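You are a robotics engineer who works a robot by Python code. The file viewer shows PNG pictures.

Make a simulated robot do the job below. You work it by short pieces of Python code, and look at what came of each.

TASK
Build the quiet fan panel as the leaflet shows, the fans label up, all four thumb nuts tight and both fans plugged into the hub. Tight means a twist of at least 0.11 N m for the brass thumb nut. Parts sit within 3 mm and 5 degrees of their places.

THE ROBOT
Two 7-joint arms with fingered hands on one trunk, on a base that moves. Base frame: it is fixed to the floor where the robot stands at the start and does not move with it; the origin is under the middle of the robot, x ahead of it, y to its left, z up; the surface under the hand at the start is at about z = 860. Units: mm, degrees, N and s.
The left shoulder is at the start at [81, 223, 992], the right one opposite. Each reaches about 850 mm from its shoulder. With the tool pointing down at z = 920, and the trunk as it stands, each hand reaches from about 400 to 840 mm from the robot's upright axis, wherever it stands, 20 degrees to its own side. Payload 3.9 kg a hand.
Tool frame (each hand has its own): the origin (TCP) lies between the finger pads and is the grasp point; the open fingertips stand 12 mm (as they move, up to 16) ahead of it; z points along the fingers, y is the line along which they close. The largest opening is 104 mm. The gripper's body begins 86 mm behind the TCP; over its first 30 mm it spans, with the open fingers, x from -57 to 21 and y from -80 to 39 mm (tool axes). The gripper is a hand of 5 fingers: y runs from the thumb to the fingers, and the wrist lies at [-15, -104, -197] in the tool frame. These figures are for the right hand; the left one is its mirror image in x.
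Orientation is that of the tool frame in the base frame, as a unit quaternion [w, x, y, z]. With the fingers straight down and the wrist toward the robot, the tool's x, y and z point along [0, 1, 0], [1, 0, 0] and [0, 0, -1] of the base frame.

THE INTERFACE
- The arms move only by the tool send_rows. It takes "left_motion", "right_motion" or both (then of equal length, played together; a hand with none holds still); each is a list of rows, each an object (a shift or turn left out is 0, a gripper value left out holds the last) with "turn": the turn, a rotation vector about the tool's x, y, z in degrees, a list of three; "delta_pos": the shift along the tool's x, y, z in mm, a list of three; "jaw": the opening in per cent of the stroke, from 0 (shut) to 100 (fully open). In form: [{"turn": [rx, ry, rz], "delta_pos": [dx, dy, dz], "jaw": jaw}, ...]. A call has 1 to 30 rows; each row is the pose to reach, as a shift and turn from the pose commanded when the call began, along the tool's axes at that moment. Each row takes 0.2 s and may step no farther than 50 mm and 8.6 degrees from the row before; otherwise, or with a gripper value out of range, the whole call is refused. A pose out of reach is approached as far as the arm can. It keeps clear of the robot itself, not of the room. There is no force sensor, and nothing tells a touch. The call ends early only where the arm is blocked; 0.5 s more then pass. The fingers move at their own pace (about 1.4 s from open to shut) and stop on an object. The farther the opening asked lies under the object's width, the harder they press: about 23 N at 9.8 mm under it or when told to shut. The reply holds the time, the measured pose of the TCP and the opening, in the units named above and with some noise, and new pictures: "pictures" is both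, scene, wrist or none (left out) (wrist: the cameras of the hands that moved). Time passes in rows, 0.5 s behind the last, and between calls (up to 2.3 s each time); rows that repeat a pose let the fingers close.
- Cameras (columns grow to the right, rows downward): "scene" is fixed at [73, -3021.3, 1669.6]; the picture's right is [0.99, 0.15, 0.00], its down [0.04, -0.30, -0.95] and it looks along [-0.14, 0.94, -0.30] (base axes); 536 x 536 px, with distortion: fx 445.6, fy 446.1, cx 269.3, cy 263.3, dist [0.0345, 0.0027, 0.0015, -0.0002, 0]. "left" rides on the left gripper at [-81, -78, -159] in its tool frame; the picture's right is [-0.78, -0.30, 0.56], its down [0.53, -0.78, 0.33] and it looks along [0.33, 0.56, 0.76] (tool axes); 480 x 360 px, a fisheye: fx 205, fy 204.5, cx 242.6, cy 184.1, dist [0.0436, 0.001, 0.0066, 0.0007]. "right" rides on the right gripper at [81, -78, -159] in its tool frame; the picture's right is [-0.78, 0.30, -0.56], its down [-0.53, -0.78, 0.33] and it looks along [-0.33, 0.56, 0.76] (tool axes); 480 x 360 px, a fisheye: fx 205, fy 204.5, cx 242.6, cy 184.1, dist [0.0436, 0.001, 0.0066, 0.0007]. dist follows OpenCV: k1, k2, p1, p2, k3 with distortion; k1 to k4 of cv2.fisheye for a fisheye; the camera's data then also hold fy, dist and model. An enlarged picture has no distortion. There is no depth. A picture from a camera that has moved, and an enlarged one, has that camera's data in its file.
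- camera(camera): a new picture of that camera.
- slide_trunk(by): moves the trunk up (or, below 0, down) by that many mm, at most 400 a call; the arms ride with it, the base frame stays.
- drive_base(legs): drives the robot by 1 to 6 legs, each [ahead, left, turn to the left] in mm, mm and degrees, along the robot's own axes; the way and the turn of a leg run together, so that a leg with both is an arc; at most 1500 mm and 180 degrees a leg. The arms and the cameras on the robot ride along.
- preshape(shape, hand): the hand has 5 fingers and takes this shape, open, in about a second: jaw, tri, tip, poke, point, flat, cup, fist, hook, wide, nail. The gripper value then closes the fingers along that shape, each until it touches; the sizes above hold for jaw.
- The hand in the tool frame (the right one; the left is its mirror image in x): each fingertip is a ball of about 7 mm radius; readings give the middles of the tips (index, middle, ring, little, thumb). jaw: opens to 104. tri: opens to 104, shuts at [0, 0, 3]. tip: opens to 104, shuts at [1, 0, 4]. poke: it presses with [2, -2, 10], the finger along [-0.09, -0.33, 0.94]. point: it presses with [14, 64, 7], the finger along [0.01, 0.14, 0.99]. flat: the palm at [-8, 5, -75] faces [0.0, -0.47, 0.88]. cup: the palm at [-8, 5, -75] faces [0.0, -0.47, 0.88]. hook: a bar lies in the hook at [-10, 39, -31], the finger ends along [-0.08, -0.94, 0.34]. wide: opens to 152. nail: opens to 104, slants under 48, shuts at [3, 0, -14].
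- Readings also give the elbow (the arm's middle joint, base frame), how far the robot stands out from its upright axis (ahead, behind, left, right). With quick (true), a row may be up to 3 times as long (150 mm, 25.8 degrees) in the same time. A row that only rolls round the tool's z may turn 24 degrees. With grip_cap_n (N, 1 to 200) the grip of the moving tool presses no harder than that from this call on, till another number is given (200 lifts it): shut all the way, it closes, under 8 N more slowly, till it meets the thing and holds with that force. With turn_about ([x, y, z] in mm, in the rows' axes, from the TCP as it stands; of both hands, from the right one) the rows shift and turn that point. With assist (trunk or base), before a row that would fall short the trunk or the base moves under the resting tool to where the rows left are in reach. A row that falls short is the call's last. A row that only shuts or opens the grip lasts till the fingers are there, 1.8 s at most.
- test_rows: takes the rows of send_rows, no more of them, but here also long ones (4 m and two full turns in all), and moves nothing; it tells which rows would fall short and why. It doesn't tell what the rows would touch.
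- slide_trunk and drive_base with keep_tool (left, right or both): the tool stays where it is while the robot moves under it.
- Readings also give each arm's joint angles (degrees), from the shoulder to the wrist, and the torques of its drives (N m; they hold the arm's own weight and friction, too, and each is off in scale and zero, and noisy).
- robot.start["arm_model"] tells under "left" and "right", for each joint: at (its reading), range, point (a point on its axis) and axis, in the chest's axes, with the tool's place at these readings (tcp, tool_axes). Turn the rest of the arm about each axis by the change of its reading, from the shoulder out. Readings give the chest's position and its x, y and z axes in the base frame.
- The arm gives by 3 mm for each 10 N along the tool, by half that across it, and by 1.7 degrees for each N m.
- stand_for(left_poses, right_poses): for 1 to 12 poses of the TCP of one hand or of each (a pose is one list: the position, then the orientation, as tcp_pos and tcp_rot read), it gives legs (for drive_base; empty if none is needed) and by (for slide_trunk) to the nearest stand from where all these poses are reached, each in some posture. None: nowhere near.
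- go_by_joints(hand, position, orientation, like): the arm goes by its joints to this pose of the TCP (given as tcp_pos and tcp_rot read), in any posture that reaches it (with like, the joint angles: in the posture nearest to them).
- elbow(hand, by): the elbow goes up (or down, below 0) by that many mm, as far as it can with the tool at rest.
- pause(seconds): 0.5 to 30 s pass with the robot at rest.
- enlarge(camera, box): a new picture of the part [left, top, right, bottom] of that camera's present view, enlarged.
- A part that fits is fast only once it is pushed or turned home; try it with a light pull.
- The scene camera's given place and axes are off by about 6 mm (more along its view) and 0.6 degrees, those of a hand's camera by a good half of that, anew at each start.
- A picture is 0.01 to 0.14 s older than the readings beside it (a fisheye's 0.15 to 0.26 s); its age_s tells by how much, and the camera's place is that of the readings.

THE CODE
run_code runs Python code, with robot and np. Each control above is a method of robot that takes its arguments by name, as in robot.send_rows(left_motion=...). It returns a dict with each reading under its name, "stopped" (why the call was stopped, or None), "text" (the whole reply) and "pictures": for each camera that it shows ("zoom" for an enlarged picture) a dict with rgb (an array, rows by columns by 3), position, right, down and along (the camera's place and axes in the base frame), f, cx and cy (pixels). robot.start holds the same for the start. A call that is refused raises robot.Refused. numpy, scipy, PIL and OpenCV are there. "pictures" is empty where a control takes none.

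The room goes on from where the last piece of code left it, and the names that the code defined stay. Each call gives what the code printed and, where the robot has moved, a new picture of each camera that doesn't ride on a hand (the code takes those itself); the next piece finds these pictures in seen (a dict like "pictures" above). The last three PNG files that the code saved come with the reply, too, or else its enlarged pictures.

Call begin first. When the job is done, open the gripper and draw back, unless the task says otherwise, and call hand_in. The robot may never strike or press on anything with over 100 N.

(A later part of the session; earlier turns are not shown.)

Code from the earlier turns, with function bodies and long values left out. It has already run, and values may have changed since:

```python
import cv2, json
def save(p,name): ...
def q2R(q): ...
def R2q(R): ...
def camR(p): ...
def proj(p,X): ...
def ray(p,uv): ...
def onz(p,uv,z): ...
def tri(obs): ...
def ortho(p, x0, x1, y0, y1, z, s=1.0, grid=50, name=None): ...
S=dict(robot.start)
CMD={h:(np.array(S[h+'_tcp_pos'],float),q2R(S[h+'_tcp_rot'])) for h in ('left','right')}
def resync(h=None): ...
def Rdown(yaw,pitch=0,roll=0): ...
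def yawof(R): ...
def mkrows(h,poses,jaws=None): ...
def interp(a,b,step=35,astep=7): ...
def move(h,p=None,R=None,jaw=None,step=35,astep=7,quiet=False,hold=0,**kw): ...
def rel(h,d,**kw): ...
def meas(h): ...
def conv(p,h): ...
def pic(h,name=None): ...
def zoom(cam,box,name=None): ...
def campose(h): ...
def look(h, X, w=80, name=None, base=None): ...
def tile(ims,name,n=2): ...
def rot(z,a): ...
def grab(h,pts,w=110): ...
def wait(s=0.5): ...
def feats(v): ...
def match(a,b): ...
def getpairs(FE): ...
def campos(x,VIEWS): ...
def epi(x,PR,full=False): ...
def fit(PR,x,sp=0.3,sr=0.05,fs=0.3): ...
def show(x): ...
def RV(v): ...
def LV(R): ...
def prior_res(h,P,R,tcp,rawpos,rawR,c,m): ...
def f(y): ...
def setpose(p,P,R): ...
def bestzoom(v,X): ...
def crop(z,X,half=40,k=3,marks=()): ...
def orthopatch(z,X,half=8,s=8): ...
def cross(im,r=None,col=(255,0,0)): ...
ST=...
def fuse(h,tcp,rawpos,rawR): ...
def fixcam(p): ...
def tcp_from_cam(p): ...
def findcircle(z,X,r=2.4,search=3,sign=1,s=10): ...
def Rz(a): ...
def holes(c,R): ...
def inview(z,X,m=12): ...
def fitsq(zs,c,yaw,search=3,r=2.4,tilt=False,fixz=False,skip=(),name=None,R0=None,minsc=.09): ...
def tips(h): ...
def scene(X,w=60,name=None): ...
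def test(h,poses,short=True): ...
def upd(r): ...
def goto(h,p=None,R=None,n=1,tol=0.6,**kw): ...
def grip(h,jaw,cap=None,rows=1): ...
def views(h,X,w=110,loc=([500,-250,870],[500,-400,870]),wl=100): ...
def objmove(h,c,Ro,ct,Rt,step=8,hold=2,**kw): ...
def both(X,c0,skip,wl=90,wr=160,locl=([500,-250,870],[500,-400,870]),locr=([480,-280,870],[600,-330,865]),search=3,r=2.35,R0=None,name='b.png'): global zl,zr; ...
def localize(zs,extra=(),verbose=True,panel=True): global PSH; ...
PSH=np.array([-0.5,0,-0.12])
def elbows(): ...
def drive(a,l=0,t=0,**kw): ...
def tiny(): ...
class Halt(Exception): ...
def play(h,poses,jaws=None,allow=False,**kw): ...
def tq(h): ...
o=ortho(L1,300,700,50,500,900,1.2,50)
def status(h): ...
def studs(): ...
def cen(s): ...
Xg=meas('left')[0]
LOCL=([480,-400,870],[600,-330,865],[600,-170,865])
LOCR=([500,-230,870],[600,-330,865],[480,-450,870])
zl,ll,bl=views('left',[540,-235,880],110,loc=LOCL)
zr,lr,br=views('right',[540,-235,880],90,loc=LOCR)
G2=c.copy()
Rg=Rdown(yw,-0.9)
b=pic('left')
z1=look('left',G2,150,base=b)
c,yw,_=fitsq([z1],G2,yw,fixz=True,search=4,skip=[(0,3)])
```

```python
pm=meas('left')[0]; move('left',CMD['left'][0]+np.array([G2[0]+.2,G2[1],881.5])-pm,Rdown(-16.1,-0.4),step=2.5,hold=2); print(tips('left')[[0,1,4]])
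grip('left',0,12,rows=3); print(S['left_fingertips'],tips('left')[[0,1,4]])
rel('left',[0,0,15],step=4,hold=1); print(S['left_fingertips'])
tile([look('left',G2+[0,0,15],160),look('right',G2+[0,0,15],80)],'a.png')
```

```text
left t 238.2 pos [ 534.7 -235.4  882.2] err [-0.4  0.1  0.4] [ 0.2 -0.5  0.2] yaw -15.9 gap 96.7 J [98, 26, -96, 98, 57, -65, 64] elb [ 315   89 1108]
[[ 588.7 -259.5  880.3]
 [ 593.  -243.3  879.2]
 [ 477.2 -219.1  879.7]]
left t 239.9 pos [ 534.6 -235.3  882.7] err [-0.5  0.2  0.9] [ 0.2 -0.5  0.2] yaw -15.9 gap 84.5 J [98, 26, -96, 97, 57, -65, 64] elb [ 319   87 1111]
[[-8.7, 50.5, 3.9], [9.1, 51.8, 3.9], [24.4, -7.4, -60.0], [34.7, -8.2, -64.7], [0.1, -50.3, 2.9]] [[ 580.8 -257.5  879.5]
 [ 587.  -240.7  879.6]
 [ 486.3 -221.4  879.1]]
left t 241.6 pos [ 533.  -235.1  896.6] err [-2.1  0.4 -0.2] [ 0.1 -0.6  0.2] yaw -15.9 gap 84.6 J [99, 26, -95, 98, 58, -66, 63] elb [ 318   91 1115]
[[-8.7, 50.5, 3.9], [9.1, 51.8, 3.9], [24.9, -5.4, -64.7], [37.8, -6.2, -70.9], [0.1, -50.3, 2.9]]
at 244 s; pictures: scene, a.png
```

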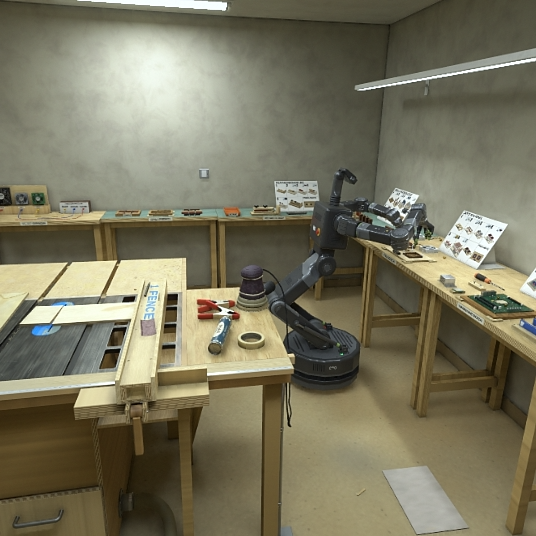

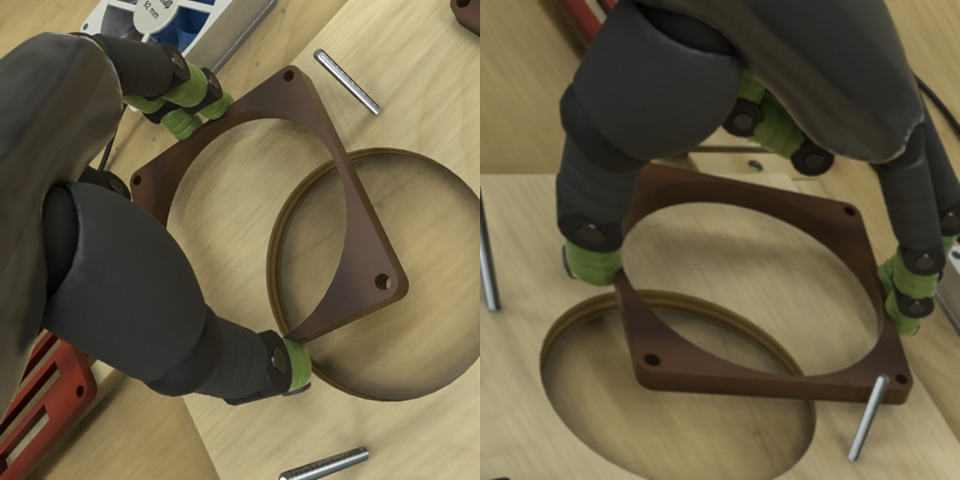

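```python
rel('left',[0,0,45],step=8)
Rn=Rdown(0.2,-0.4); move('left',[cen('L')[0],cen('L')[1],941],Rn,step=8,astep=3,hold=2); print(S['left_fingertips'])
Xg=meas('left')[0]
c,yw,Ro=both(Xg,Xg+[0,0,-.5],[(0,3),(1,3)],wl=160,wr=100,locl=LOCL,locr=LOCR,search=4)
tile([zl,zr],'a.png')
```

```text
left t 247.6 pos [ 532.2 -235.4  940.6] err [-2.9  0.1 -1.2] [ 0.1 -0.1  0. ] yaw -16.1 gap 84.7 J [103, 26, -92, 97, 64, -69, 61] elb [ 313   89 1140]
left t 249.8 pos [ 496.2 -259.   941. ] err [-1.2 -0.9  0. ] [ 0.2 -0.3  0. ] yaw 0.2 gap 83.1 J [104, 20, -93, 102, 59, -83, 85] elb [ 325   54 1145]
[[-9.3, 50.8, 3.9], [9.0, 51.6, 3.7], [24.9, -5.4, -64.7], [37.8, -6.2, -70.9], [-1.1, -50.6, 1.7]]
loc left inl table 38 panel 23 of 79 shift [-0.3 -0.4 -0.9] tcp-reading [-0.6 -0.6 -1. ] panel shift [-0.51  0.13 -0.15]
loc right inl table 30 panel 29 of 98 shift [0.2 0.4 0. ] tcp-reading [ 0.   0.2 -0.4] panel shift [-0.5  -0.18 -0.06]
c [ 495.27 -259.37  940.53] yaw -0.81 normal [-0.59  0.5 ] res [0.12 0.15 0.15 0.08 0.15 0.08]
at 257 s; pictures: scene, b.png, a.png
```

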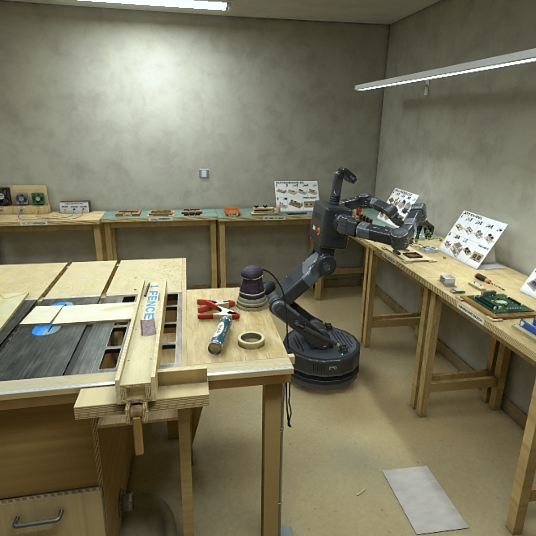

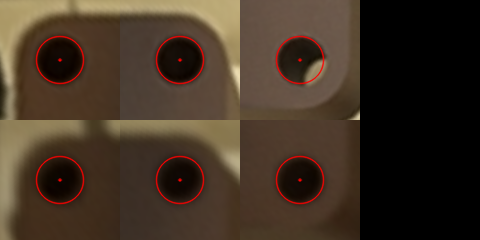

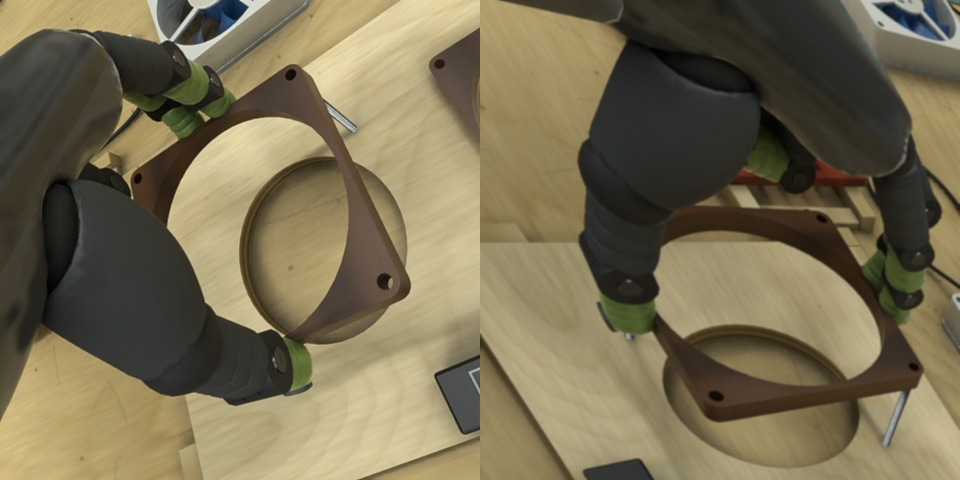

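```python
def align(h,side,ztop,c,Ro,skip,kw,tol=.55,n=4,r=2.35):
    for it in range(n):
        ct=cen(side); RP=Rz(0.28+PSH[2])
        objmove(h,c,Ro,[ct[0],ct[1],ztop],RP,step=4)
        c,yw,Ro=both([ct[0],ct[1],ztop-4],[ct[0],ct[1],ztop],skip,name=None,r=r,**kw)
        st=studs(); H=holes(c,Ro); nrm=Ro[:,2]
        # hole order follows the part's own axes (yaw near 0)
        d=np.array([H[3]-st[side+'A'],H[1]-st[side+'B']]); d[:,:2]-=np.outer(d[:,2],nrm[:2]); print('holes - studs',np.round(d,2).tolist())
        if np.linalg.norm(d[:,:2],axis=1).max()<tol: break
    return c,Ro
KL=dict(wl=160,wr=100,locl=LOCL,locr=LOCR)
c,Ro=align('left','L',934,c,Ro,[(0,3),(1,3)],KL); tile([zl,zr],'a.png')
```

```text
left t 259.5 pos [ 498.7 -257.   934.7] err [-0.9 -0.1  0.2] [-0.1 -0.2 -0.1] yaw 1.1 gap 85.0 J [103, 19, -94, 101, 59, -83, 85] elb [ 322   54 1146]
loc left inl table 32 panel 19 of 72 shift [-0.2 -0.6 -0.6] tcp-reading [-0.2 -0.6 -0.9] panel shift [-0.47  0.17 -0.13]
loc right inl table 30 panel 36 of 108 shift [0.  0.4 0. ] tcp-reading [-0.1  0.3 -0.4] panel shift [-0.56 -0.23 -0.04]
c [ 498.08 -257.39  934.03] yaw 0.21 normal [-0.19  0.03] res [0.15 0.17 0.19 0.18 0.26 0.09]
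holes - studs [[0.74, 0.57, 11.48], [0.66, 0.89, 11.78]]
left t 268.8 pos [ 497.3 -258.5  933.5] err [-1.6 -0.9 -0.9] [-0.1 -0.4 -0.1] yaw 1.1 gap 83.8 J [103, 19, -94, 101, 59, -83, 85] elb [ 329   52 1143]
loc left inl table 37 panel 19 of 84 shift [0.2 0.1 0.3] tcp-reading [0.1 0.2 0.8] panel shift [-0.51  0.12 -0.13]
loc right inl table 35 panel 36 of 117 shift [ 0.1  0.4 -0. ] tcp-reading [-0.   0.3 -0.4] panel shift [-0.53 -0.16 -0.06]
c [ 496.98 -258.13  934.88] yaw 0.20 normal [-0.15  0.07] res [0.08 0.07 0.14 0.08 0.23 0.05]
holes - studs [[-0.35, -0.18, 12.31], [-0.44, 0.13, 12.64]]
at 276 s; pictures: scene, a.png
```

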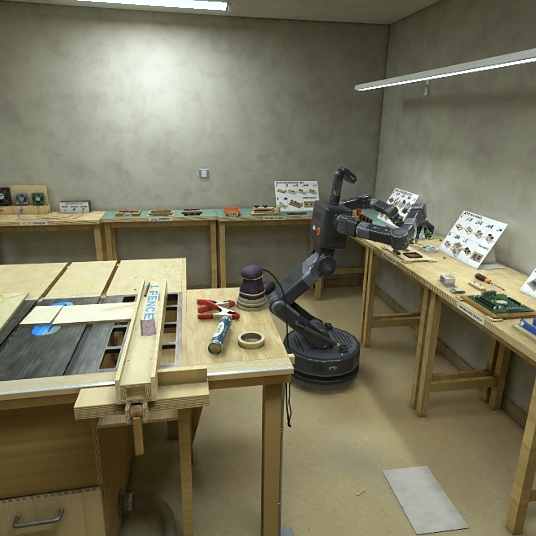

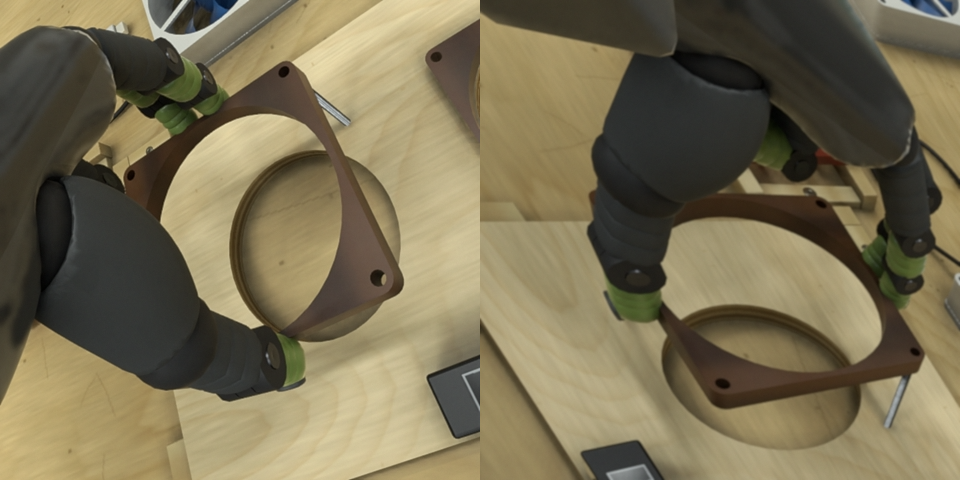

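```python
rel('left',[0.2,0,-8],step=1.5,hold=1)
ct=cen('L'); c,yw,Ro=both([ct[0],ct[1],925],[ct[0],ct[1],927],[(0,3),(1,3)],name=None,**KL)
print(holes(c,Ro)); tile([zl,zr],'a.png')
```

```text
left t 279.2 pos [ 498.  -257.9  926.1] err [-1.1 -0.3 -0.3] [-0.1 -0.4 -0.1] yaw 1.1 gap 83.7 J [103, 19, -94, 101, 58, -83, 86] elb [ 329   48 1142]
loc left inl table 38 panel 17 of 75 shift [-0.5 -0.6  0. ] tcp-reading [-0.5 -0.5  0.2] panel shift [-0.38 -0.02 -0.11]
loc right inl table 38 panel 35 of 123 shift [0.  0.5 0.1] tcp-reading [-0.1  0.3 -0.3] panel shift [-0.51 -0.18 -0.07]
c [ 496.95 -258.29  927.11] yaw 0.27 normal [0.01 0.18] res [0.11 0.1  0.16 0.12 0.14 0.13]
[[ 538.00643225 -216.84162831  926.96754647]
 [ 538.39926074 -299.34027304  927.23080287]
 [ 455.90019842 -299.73303552  927.25211098]
 [ 455.50736993 -217.23439079  926.98885459]]
at 286 s; pictures: scene, a.png
```

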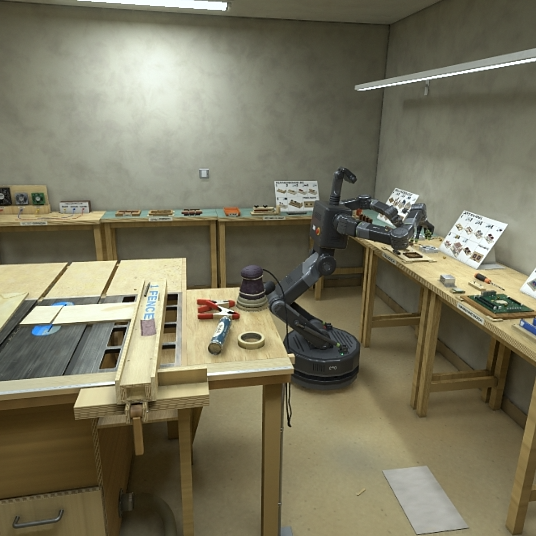

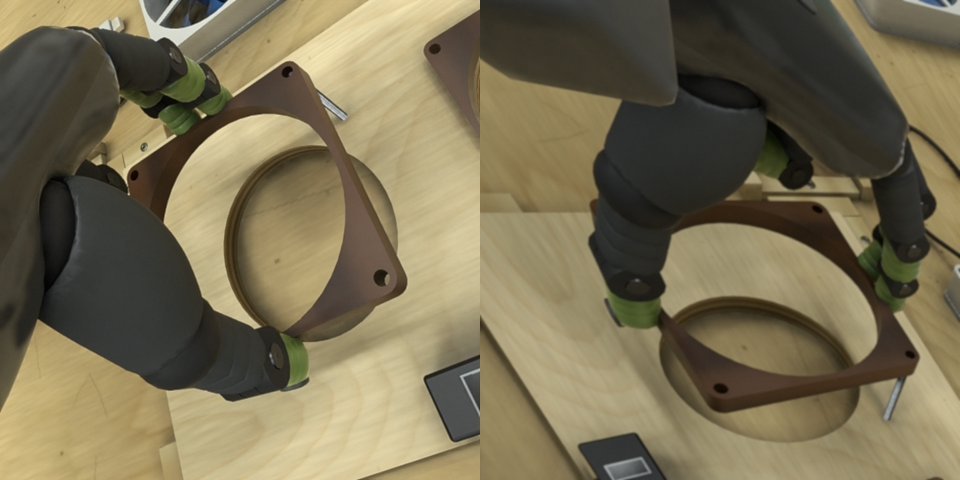

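```python
rel('left',[0,0,-22],step=3,hold=1)
za=look('right',[ct[0],ct[1],905],90)
dz=883.3-meas('left')[0][2]; rel('left',[0,0,dz],step=3,hold=1)
zb=look('right',[ct[0],ct[1],885],90)
grip('left',100); rel('left',[0,0,70],step=15)
goto('left',[540,-150,1000],Rdown(-25),n=0)
zl,ll,bl=views('left',[ct[0],ct[1],885],110,loc=LOCL)
c,yw,Ro=fitsq([zl],[ct[0],ct[1],882.4],0.3,skip=[(0,1),(0,3)],search=2)
tile([za,zb,zl],'a.png',3)
```

```text
left t 291.1 pos [ 497.7 -257.   904.2] err [-1.4  0.6 -0.2] [-0.2 -0.4 -0.2] yaw 1.0 gap 83.1 J [102, 20, -96, 102, 57, -81, 87] elb [ 331   52 1132]
left t 294.1 pos [ 498.5 -256.3  883.4] err [-0.6  1.3 -0.1] [-0.1 -0.6 -0. ] yaw 1.1 gap 83.0 J [100, 19, -98, 102, 54, -80, 89] elb [ 329   51 1118]
left t 300.6 pos [ 498.5 -256.   883.8] err [-0.6  1.6  0.3] [ 0.  -0.4  0.2] yaw 1.3 gap 95.7 J [100, 19, -98, 102, 54, -80, 88] elb [ 330   50 1121]
left t 302.3 pos [ 495.4 -256.7  954.3] err [-3.7  0.9  0.8] [ 0.1 -0.2  0.1] yaw 1.2 gap 95.7 J [106, 20, -92, 101, 62, -84, 84] elb [ 326   54 1162]
left t 304.1 pos [ 540.6 -148.1  996.1] err [ 0.6  1.9 -3.9] [-0.5 -0.1 -0.1] yaw -25.1 gap 95.7 J [105, 40, -86, 97, 78, -67, 35] elb [ 275  153 1150]
loc left inl table 99 panel 32 of 265 shift [-0.1 -0.2  1.2] tcp-reading [-0.1 -0.   1.3] panel shift [-0.31  0.72 -0.1 ]
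c [ 496.94 -256.84  882.73] yaw 0.23 normal [0. 0.] res [0. 0.]
at 307 s; pictures: scene, a.png
```

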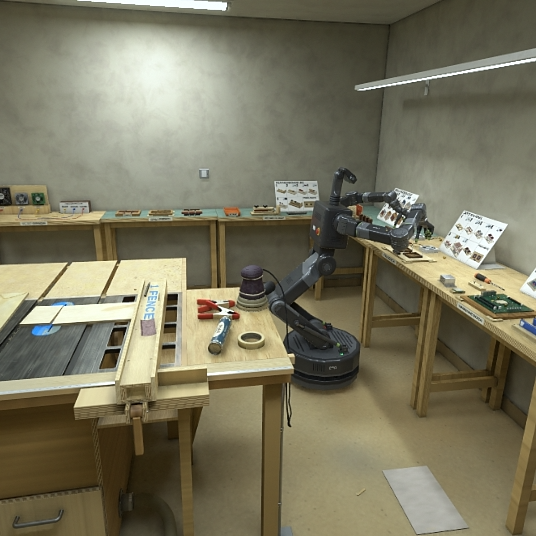

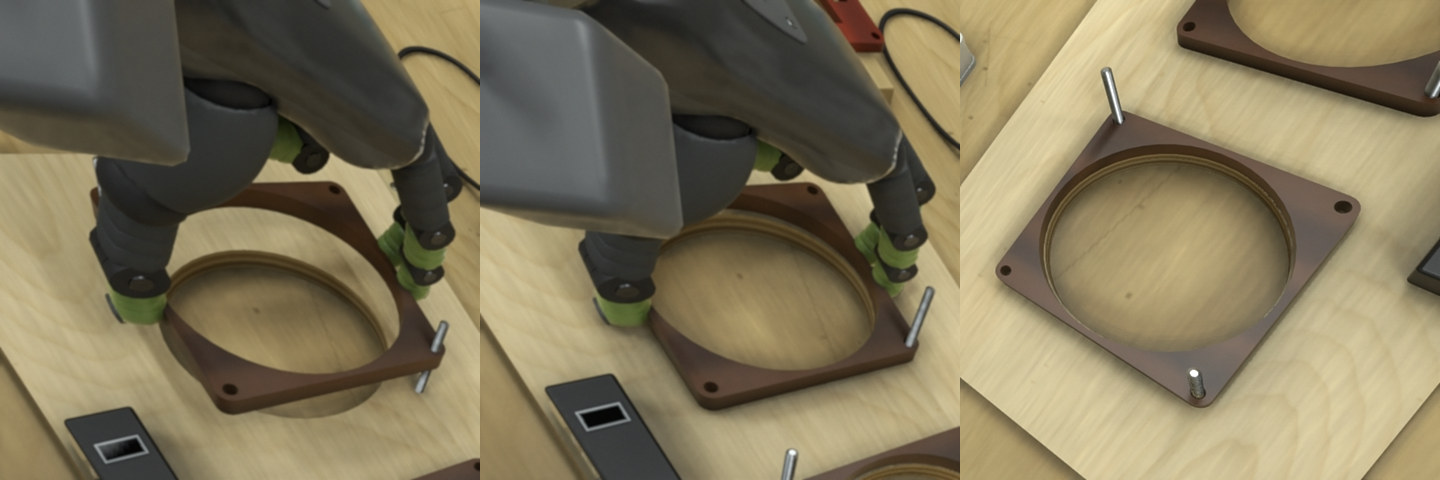

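```python
PSH=np.array([-0.35,0.7,-0.1])
goto('right',[690,-620,1000],Rdown(-25,-15),n=0)
b=pic('right','r.png')
zf,lf,bf=views('left',[677,-265,885],75,loc=LOCL)
ortho(zf,615,740,-330,-200,885.5,5,0,'a.png')
```

```text
right t 311.5 pos [ 690.2 -621.1 1000.2] err [ 0.2 -1.1  0.2] [-0.5 -0.2  0.3] yaw -24.6 gap 95.9 J [90, 40, -67, 70, -141, 72, -127] elb [ 275 -686 1085]
loc left inl table 91 panel 17 of 237 shift [ 0.  -0.1  0.9] tcp-reading [0.2 0.  1.1] panel shift [-0.4   0.81 -0.12]
at 315 s; pictures: scene, r.png, a.png
```

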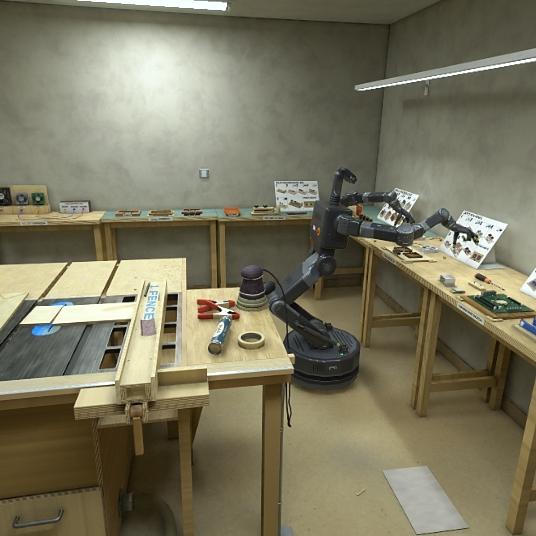

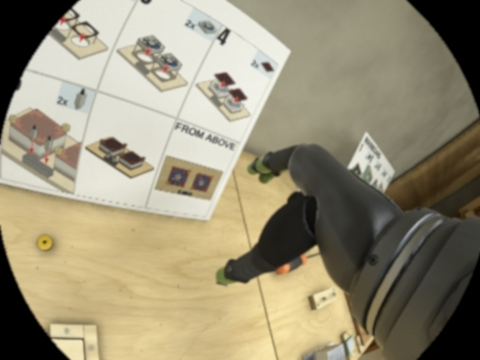

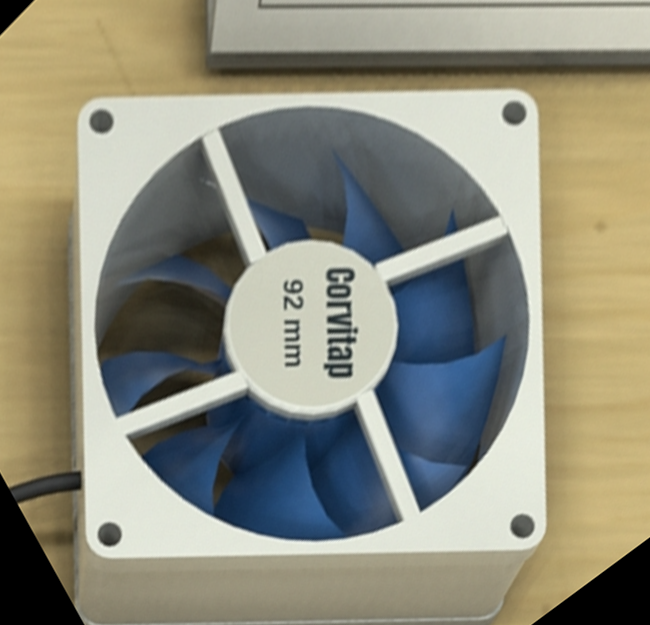

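```python
tile([zoom('right',[163,158,218,202]),zoom('right',[130,25,185,80]),zoom('right',[190,12,220,42]),zoom('right',[195,65,255,120])],'a.png')
```

```text
at 318 s; pictures: a.png
```

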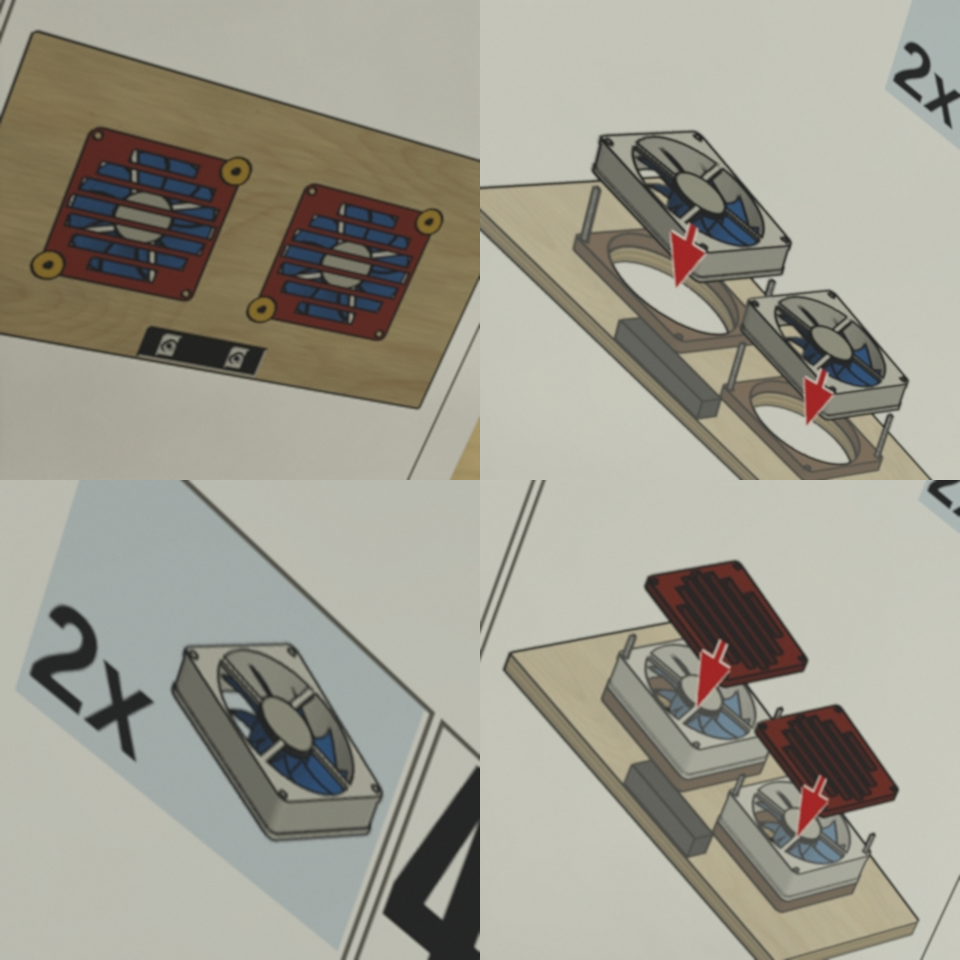

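```python
za=zoom('right',[165,163,193,191])
goto('right',[500,-600,1020],Rdown(0),n=0)
goto('left',[750,-185,1010],Rdown(0),n=0)
zf,lf,bf=views('left',[677,-265,885],75,loc=([600,-330,865],[600,-170,865],[700,-120,865]))
c,yw,_=fitsq([zf],[675.5,-262,885.5],1.2,fixz=True,search=4,r=2.3); F1=(c.copy(),yw)
o=ortho(zf,c[0]-48,c[0]+48,c[1]-48,c[1]+48,880,5,0)
tile([za,np.asarray(o)],'a.png')
```

```text
right t 322.8 pos [ 504.9 -594.7 1019.3] err [ 4.9  5.3 -0.7] [-0.2  0.  -0.3] yaw -0.3 gap 95.9 J [89, 63, -60, 104, -109, 84, -143] elb [ 173 -772 1096]
MSG: left hand out of reach, approached as far as the arm can: row 7 (row 7: joint 4 at its end (1 is at the shoulder); short by 19.0 mm and 2.0 degrees)
STOPPED short
left t 325.5 pos [ 730.3 -187.  1008. ] err [0. 0. 0.] [0. 0. 0.] yaw -2.2 gap 95.7 J [105, -9, -79, 3, 74, -64, 12] elb [ 327 -116 1159]
Traceback (most recent call last):
  File "code56", line 4, in <module>
    goto('left',[750,-185,1010],Rdown(0),n=0)
    ~~~~^^^^^^^^^^^^^^^^^^^^^^^^^^^^^^^^^^^^^
  File "code25", line 6, in goto
    r=move(h,p,R,quiet=True,**kw)
  File "code5", line 49, in move
    r=play(h,ps,[jaw]*len(ps),**kw)
  File "code39", line 6, in play
    if r['stopped'] and not allow: status(h); raise Halt(r['stopped'])
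                                              ^^^^^^^^^^^^^^^^^^^^^^^^
Halt: short
at 326 s; pictures: scene, 465_zoom.png
```

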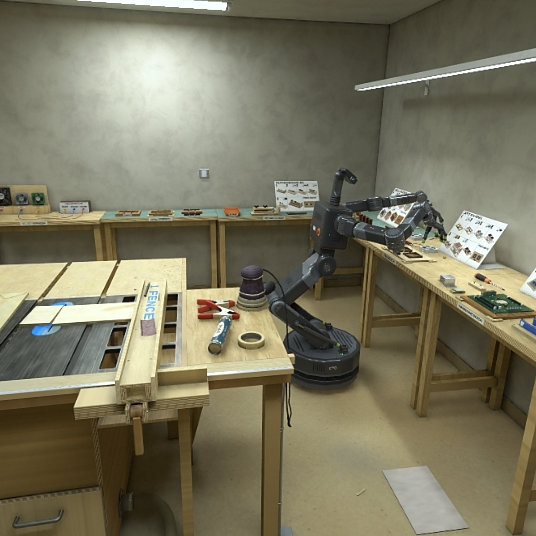

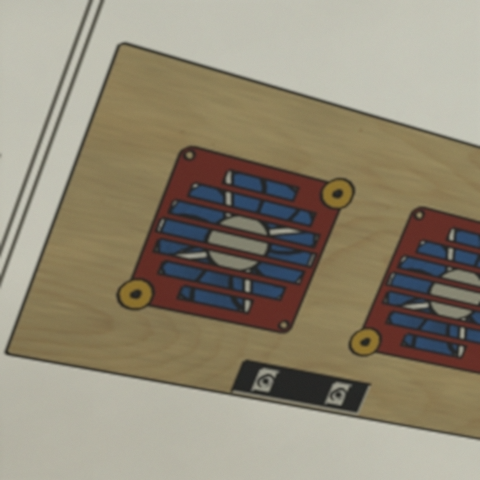

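```python
zf,lf,bf=views('left',[677,-265,885],90,loc=([600,-330,865],[600,-170,865],[700,-120,865]))
c,yw,_=fitsq([zf],[675.5,-262,885.5],1.2,fixz=True,search=4,r=2.3); F1=(c.copy(),yw); print(zf['position'])
o=np.asarray(ortho(zf,c[0]-48,c[0]+48,c[1]-48,c[1]+48,880,5,0))
src=np.float32([[189.5,155],[338,193],[283.5,325],[135.5,294]]); d=41.25*5
dst=np.float32([[240-d,240-d],[240+d,240-d],[240+d,240+d],[240-d,240+d]])
w=cv2.warpPerspective(za['rgb'].astype(np.uint8),cv2.getPerspectiveTransform(src,dst),(480,480),flags=cv2.INTER_CUBIC)
tile([np.clip(w.astype(float)*1.7,0,255),np.rot90(o)],'a.png')
```

```text
loc left inl table 34 panel 16 of 74 shift [-0.   0.3 -0.3] tcp-reading [-0.   0.6 -0.2] panel shift [-0.6   0.64 -0.09]
c [ 675.17 -262.58  885.5 ] yaw 1.20 normal [0. 0.] res [0.14 0.1  0.14 0.03]
[ 650.26406108 -269.5148709  1168.83192968]
at 330 s; pictures: a.png
```

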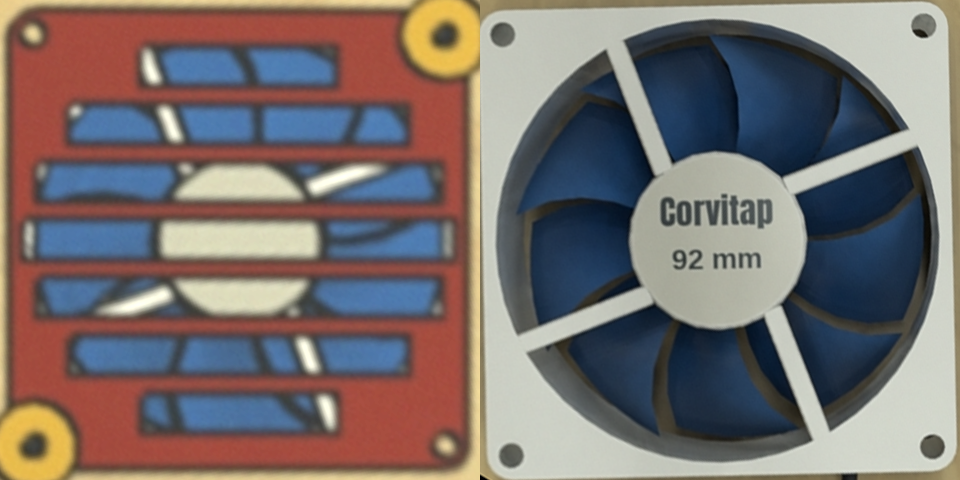

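```python
goto('left',[620,-200,1020],Rdown(-30),n=0)
drive(90)
c=F1[0]; gy=F1[1]-90
test('left',[([660,-240,1000],Rdown(-60)),([c[0],c[1],960],Rdown(gy)),([c[0],c[1],875],Rdown(gy)),([c[0],c[1],960],Rdown(gy)),([620,-200,1130],Rdown(gy)),([520,-80,1180],Rdown(0)),([498,-258,960],Rdown(0)),([498,-258,898],Rdown(0))])
tiny()
```

```text
left t 333.9 pos [ 621.5 -194.2 1018.9] err [ 1.5  5.8 -1.1] [-0.4 -0.2 -0.1] yaw -30.1 gap 95.7 J [105, 24, -83, 69, 83, -66, 17] elb [ 318   75 1150]
elbows [ 411.   71. 1152.] [ 267. -776. 1092.] base [  64.9 -262.9] 0.1 chest [  68. -265. 1103.] [-218.0, 173.0]
every row is in reach
at 338 s; pictures: scene, t.png
```

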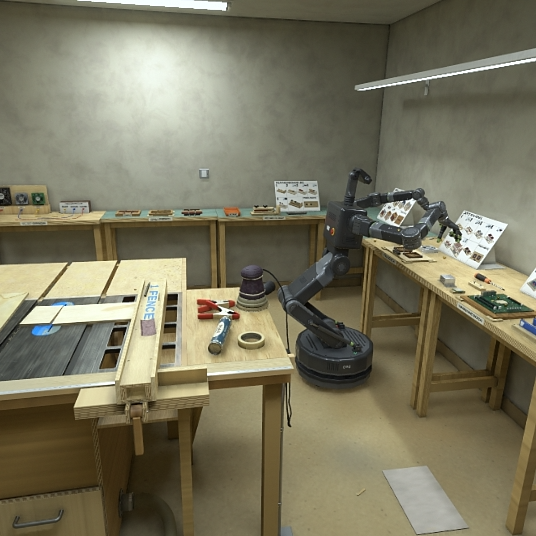

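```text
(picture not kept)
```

```python
Rg=Rdown(gy,-0.9)
goto('left',[660,-240,1000],Rdown(-60),n=0)
goto('left',[c[0],c[1],960],Rg,n=0)
goto('left',[c[0],c[1],915],Rg,n=0,step=15)
b=pic('left'); z1=look('left',c,150,base=b); c2,yw,_=fitsq([z1],c,F1[1],fixz=True,search=4,r=2.3,skip=[(0,0)]); print(tips('left')[[0,1,4]])
tile([b,z1,scene([675,-262,920],50)],'a.png',3)
```

```text
left t 341.2 pos [ 660.8 -237.6 1002.4] err [0.8 2.4 2.4] [ 0.  -0.1 -0.4] yaw -60.4 gap 95.7 J [99, 23, -76, 72, 95, -68, -11] elb [ 416   71 1122]
left t 343.1 pos [ 674.7 -265.2  960.2] err [-0.5 -2.6  0.2] [-0.3  0.3  0.3] yaw -88.5 gap 95.7 J [95, 10, -72, 47, 107, -78, -52] elb [ 431    1 1097]
left t 344.7 pos [ 676.5 -261.5  914.3] err [ 1.3  1.1 -0.7] [ 0.3 -0.1 -0.1] yaw -88.9 gap 95.7 J [90, 11, -72, 48, 105, -75, -55] elb [ 430    6 1070]
c [ 676.04 -263.28  885.5 ] yaw 1.16 normal [0. 0.] res [0.09 0.03 0.08]
[[ 668.7 -320.8  911.9]
 [ 686.  -320.2  911.1]
 [ 675.5 -201.   912.2]]
at 347 s; pictures: scene, a.png
```

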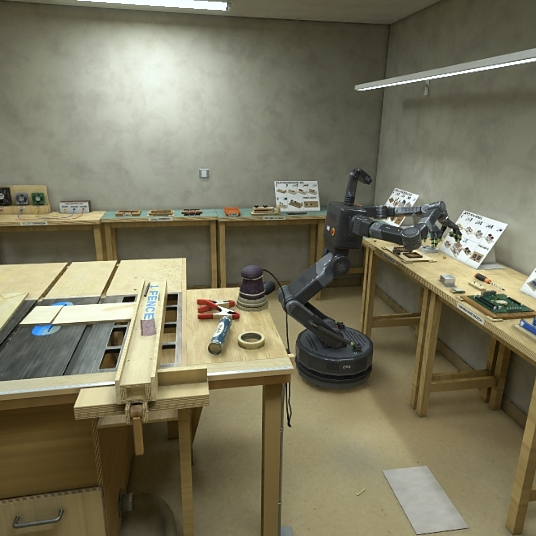

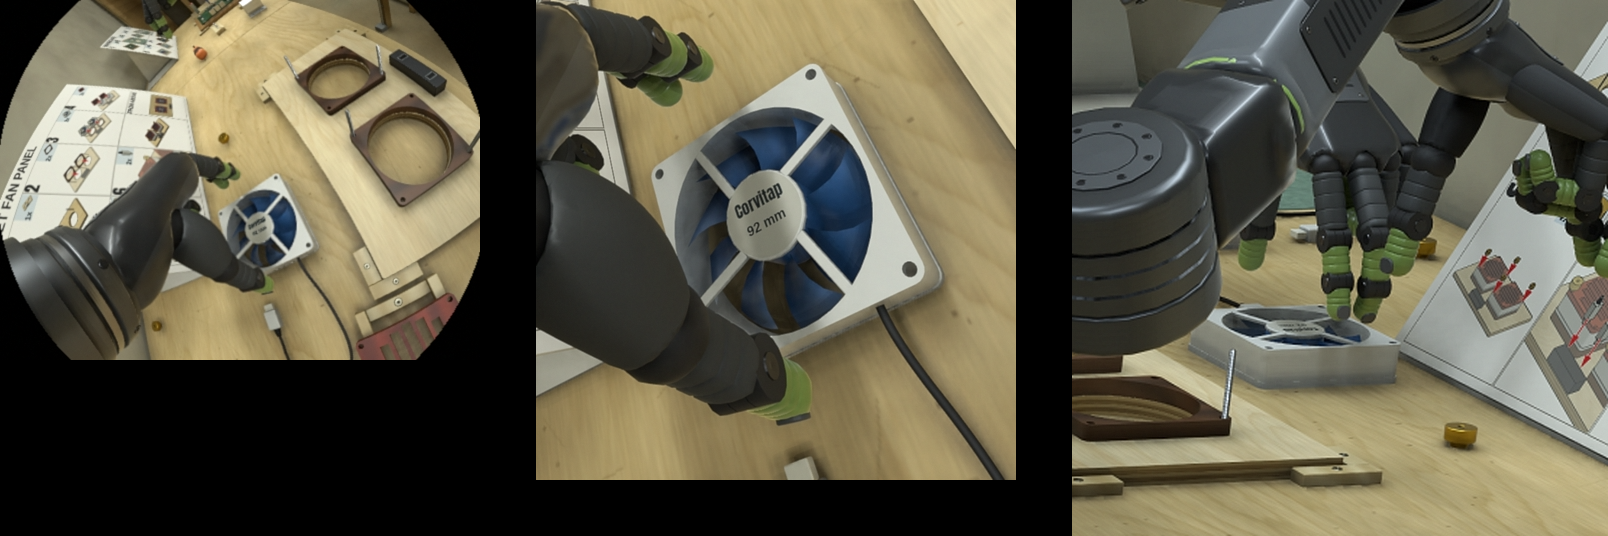

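```python
pm=meas('left')[0]; rel('left',np.array([c2[0]-.3,c2[1]+.1,895])-pm,step=8,hold=1)
pm=meas('left')[0]; rel('left',np.array([c2[0]-.3,c2[1]+.1,877])-pm,step=5,hold=2); print(tips('left')[[0,1,4]])
grip('left',0,18,rows=3); print(S['left_fingertips'],tips('left')[[0,1,4]])
rel('left',[0,0,25],step=6,hold=1); print(S['left_fingertips'])
tile([look('left',c+[0,0,20],170),scene([675,-262,900],40)],'a.png')
```

```text
left t 350.4 pos [ 674.3 -264.2  893.1] err [-0.1  0.1 -2.6] [ 0.3 -0.1 -0.1] yaw -88.9 gap 95.7 J [89, 11, -74, 49, 106, -73, -55] elb [ 432    7 1069]
left t 352.0 pos [ 676.1 -262.9  878.4] err [ 0.2  0.3 -1.2] [ 0.3 -0.1 -0.1] yaw -88.9 gap 95.7 J [88, 11, -74, 48, 105, -72, -57] elb [ 432    4 1055]
[[ 668.3 -322.2  876. ]
 [ 685.6 -321.6  875.2]
 [ 675.1 -202.4  876.3]]
left t 353.7 pos [ 676.2 -262.5  878.9] err [ 0.3  0.7 -0.7] [ 0.3 -0.1 -0.1] yaw -88.9 gap 85.8 J [88, 11, -74, 48, 105, -72, -57] elb [ 431    8 1057]
[[-9.0, 51.5, 3.3], [9.0, 52.1, 4.0], [25.0, -6.4, -61.2], [35.9, -7.8, -65.9], [-0.5, -49.3, 2.5]] [[ 668.2 -314.2  876.1]
 [ 686.2 -314.5  875.5]
 [ 674.7 -213.2  875.9]]
left t 355.4 pos [ 675.7 -263.1  903.3] err [-0.2  0.1 -1.3] [ 0.3 -0.1 -0.1] yaw -88.9 gap 85.8 J [90, 11, -73, 49, 105, -74, -55] elb [ 431    7 1068]
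[[-9.0, 51.5, 3.3], [8.5, 51.9, 4.1], [25.3, -4.5, -64.4], [37.4, -4.8, -71.0], [-0.5, -49.3, 2.5]]
at 358 s; pictures: scene, a.png
```

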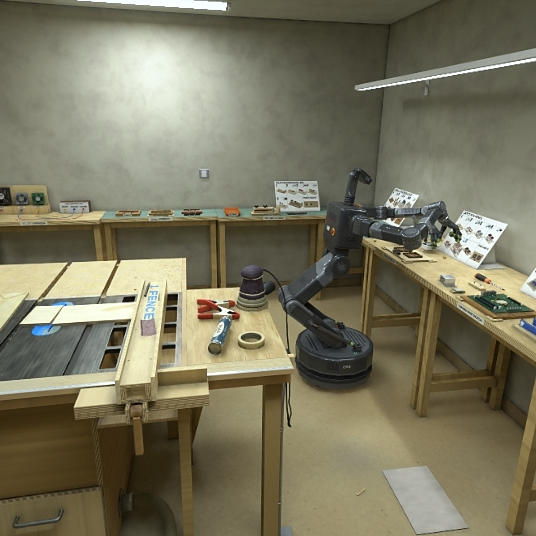

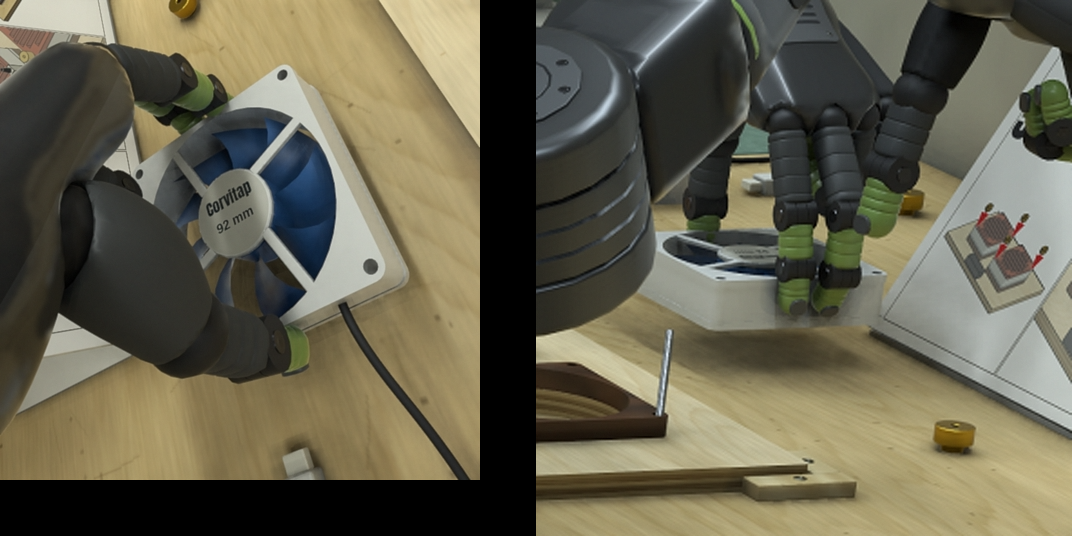

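```python
move('left',[675,-240,1020],step=15)
goto('right',[520,-520,1080],Rdown(55,-15),n=0)
move('left',[670,-215,1120],Rdown(-70,-0.9),step=12,astep=3,hold=3); print(S['left_fingertips'])
b=pic('right'); tile([pic('left'),b,look('right',[660,-170,980],130,base=b),scene([660,-170,980],70)],'a.png')
```

```text
left t 361.8 pos [ 673.8 -240.7 1019.7] err [-1.2 -0.7 -0.3] [ 0.3 -0.1 -0.1] yaw -88.9 gap 86.1 J [100, 12, -70, 46, 109, -85, -52] elb [ 430   12 1129]
MSG: right hand out of reach, approached as far as the arm can: row 6 (row 6: joint 7 at its end (1 is at the shoulder); short by 7.0 mm and 4.0 degrees)
STOPPED short
right t 364.0 pos [ 548.1 -546.6 1055.4] err [0. 0. 0.] [0. 0. 0.] yaw 32.3 gap 95.9 J [71, 65, -32, 110, -92, 79, -172] elb [ 245 -779 1055]
Traceback (most recent call last):
  File "code61", line 3, in <module>
    goto('right',[520,-520,1080],Rdown(55,-15),n=0)
    ~~~~^^^^^^^^^^^^^^^^^^^^^^^^^^^^^^^^^^^^^^^^^^^
  File "code25", line 6, in goto
    r=move(h,p,R,quiet=True,**kw)
  File "code5", line 49, in move
    r=play(h,ps,[jaw]*len(ps),**kw)
  File "code39", line 6, in play
    if r['stopped'] and not allow: status(h); raise Halt(r['stopped'])
                                              ^^^^^^^^^^^^^^^^^^^^^^^^
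Halt: short
at 364 s; pictures: scene
```

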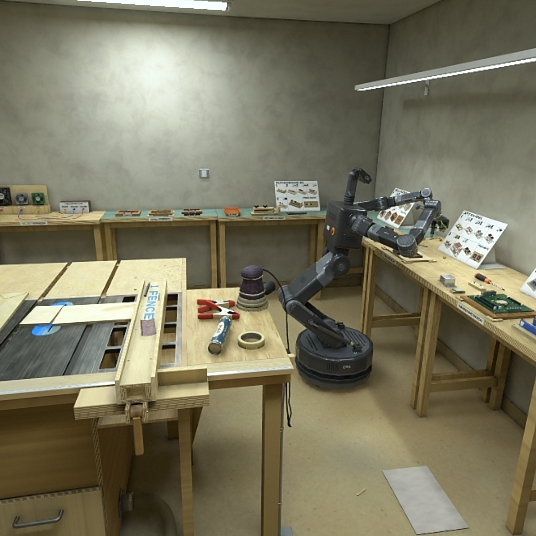

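```python
b0=pic('right'); za=look('right',[660,-170,950],110,base=b0)
move('left',[670,-215,1120],Rdown(-70,-0.9),step=12,astep=3,hold=3); print(S['left_fingertips'])
b=pic('right'); tile([pic('left'),za,look('right',[660,-170,980],130,base=b),scene([660,-170,980],70)],'a.png')
```

```text
left t 369.8 pos [ 668.4 -214.4 1117.4] err [-1.6  0.6 -2.6] [ 0.5 -0.2  0.3] yaw -69.7 gap 86.1 J [111, 17, -73, 52, 108, -82, -29] elb [ 414   38 1186]
[[-9.0, 51.5, 3.3], [9.5, 52.7, 3.7], [24.9, -4.4, -65.0], [37.4, -4.8, -71.0], [-0.5, -49.3, 2.5]]
at 373 s; pictures: scene, a.png
```

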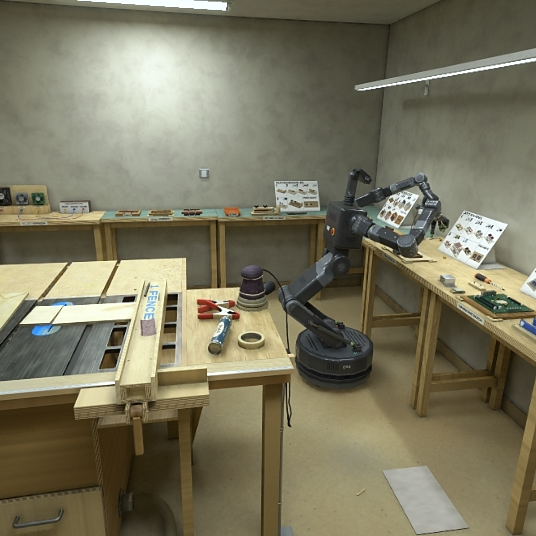

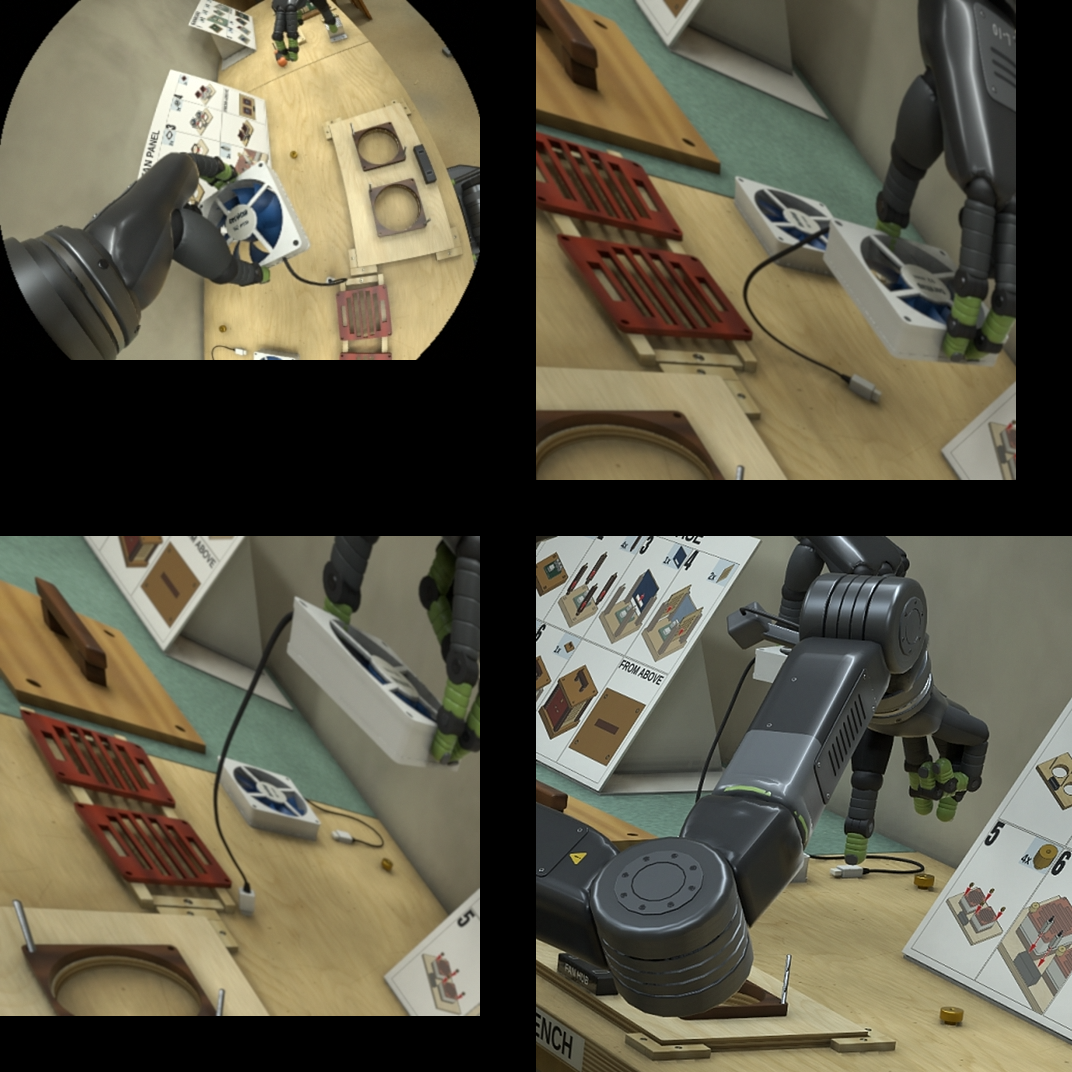

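```python
move('left',[660,-210,1190],Rdown(-60,-0.9),step=12,astep=3)
move('left',[545,-90,1195],Rdown(0,-0.9),step=10,astep=3,hold=5); print(S['left_fingertips'])
wait(2)
b=pic('right'); bl=pic('left'); tile([bl,b,look('right',[450,-110,980],130,base=b),look('left',[450,-110,940],100,base=bl)],'a.png')
```

```text
left t 376.3 pos [ 658.7 -211.4 1188.4] err [-1.3 -1.4 -1.6] [ 0.4 -0.3 -0.1] yaw -60.1 gap 86.1 J [118, 16, -72, 50, 105, -86, -18] elb [ 401   31 1227]
left t 381.9 pos [ 542.9  -90.9 1194.2] err [-2.1 -0.9 -0.8] [ 0.4 -0.1 -0. ] yaw -0.0 gap 86.1 J [131, 42, -82, 99, 89, -96, 56] elb [ 311  164 1251]
[[-9.0, 51.5, 3.3], [9.5, 52.7, 3.7], [24.9, -4.4, -65.0], [37.4, -4.8, -71.0], [-0.5, -49.3, 2.5]]
at 387 s; pictures: scene, a.png
```

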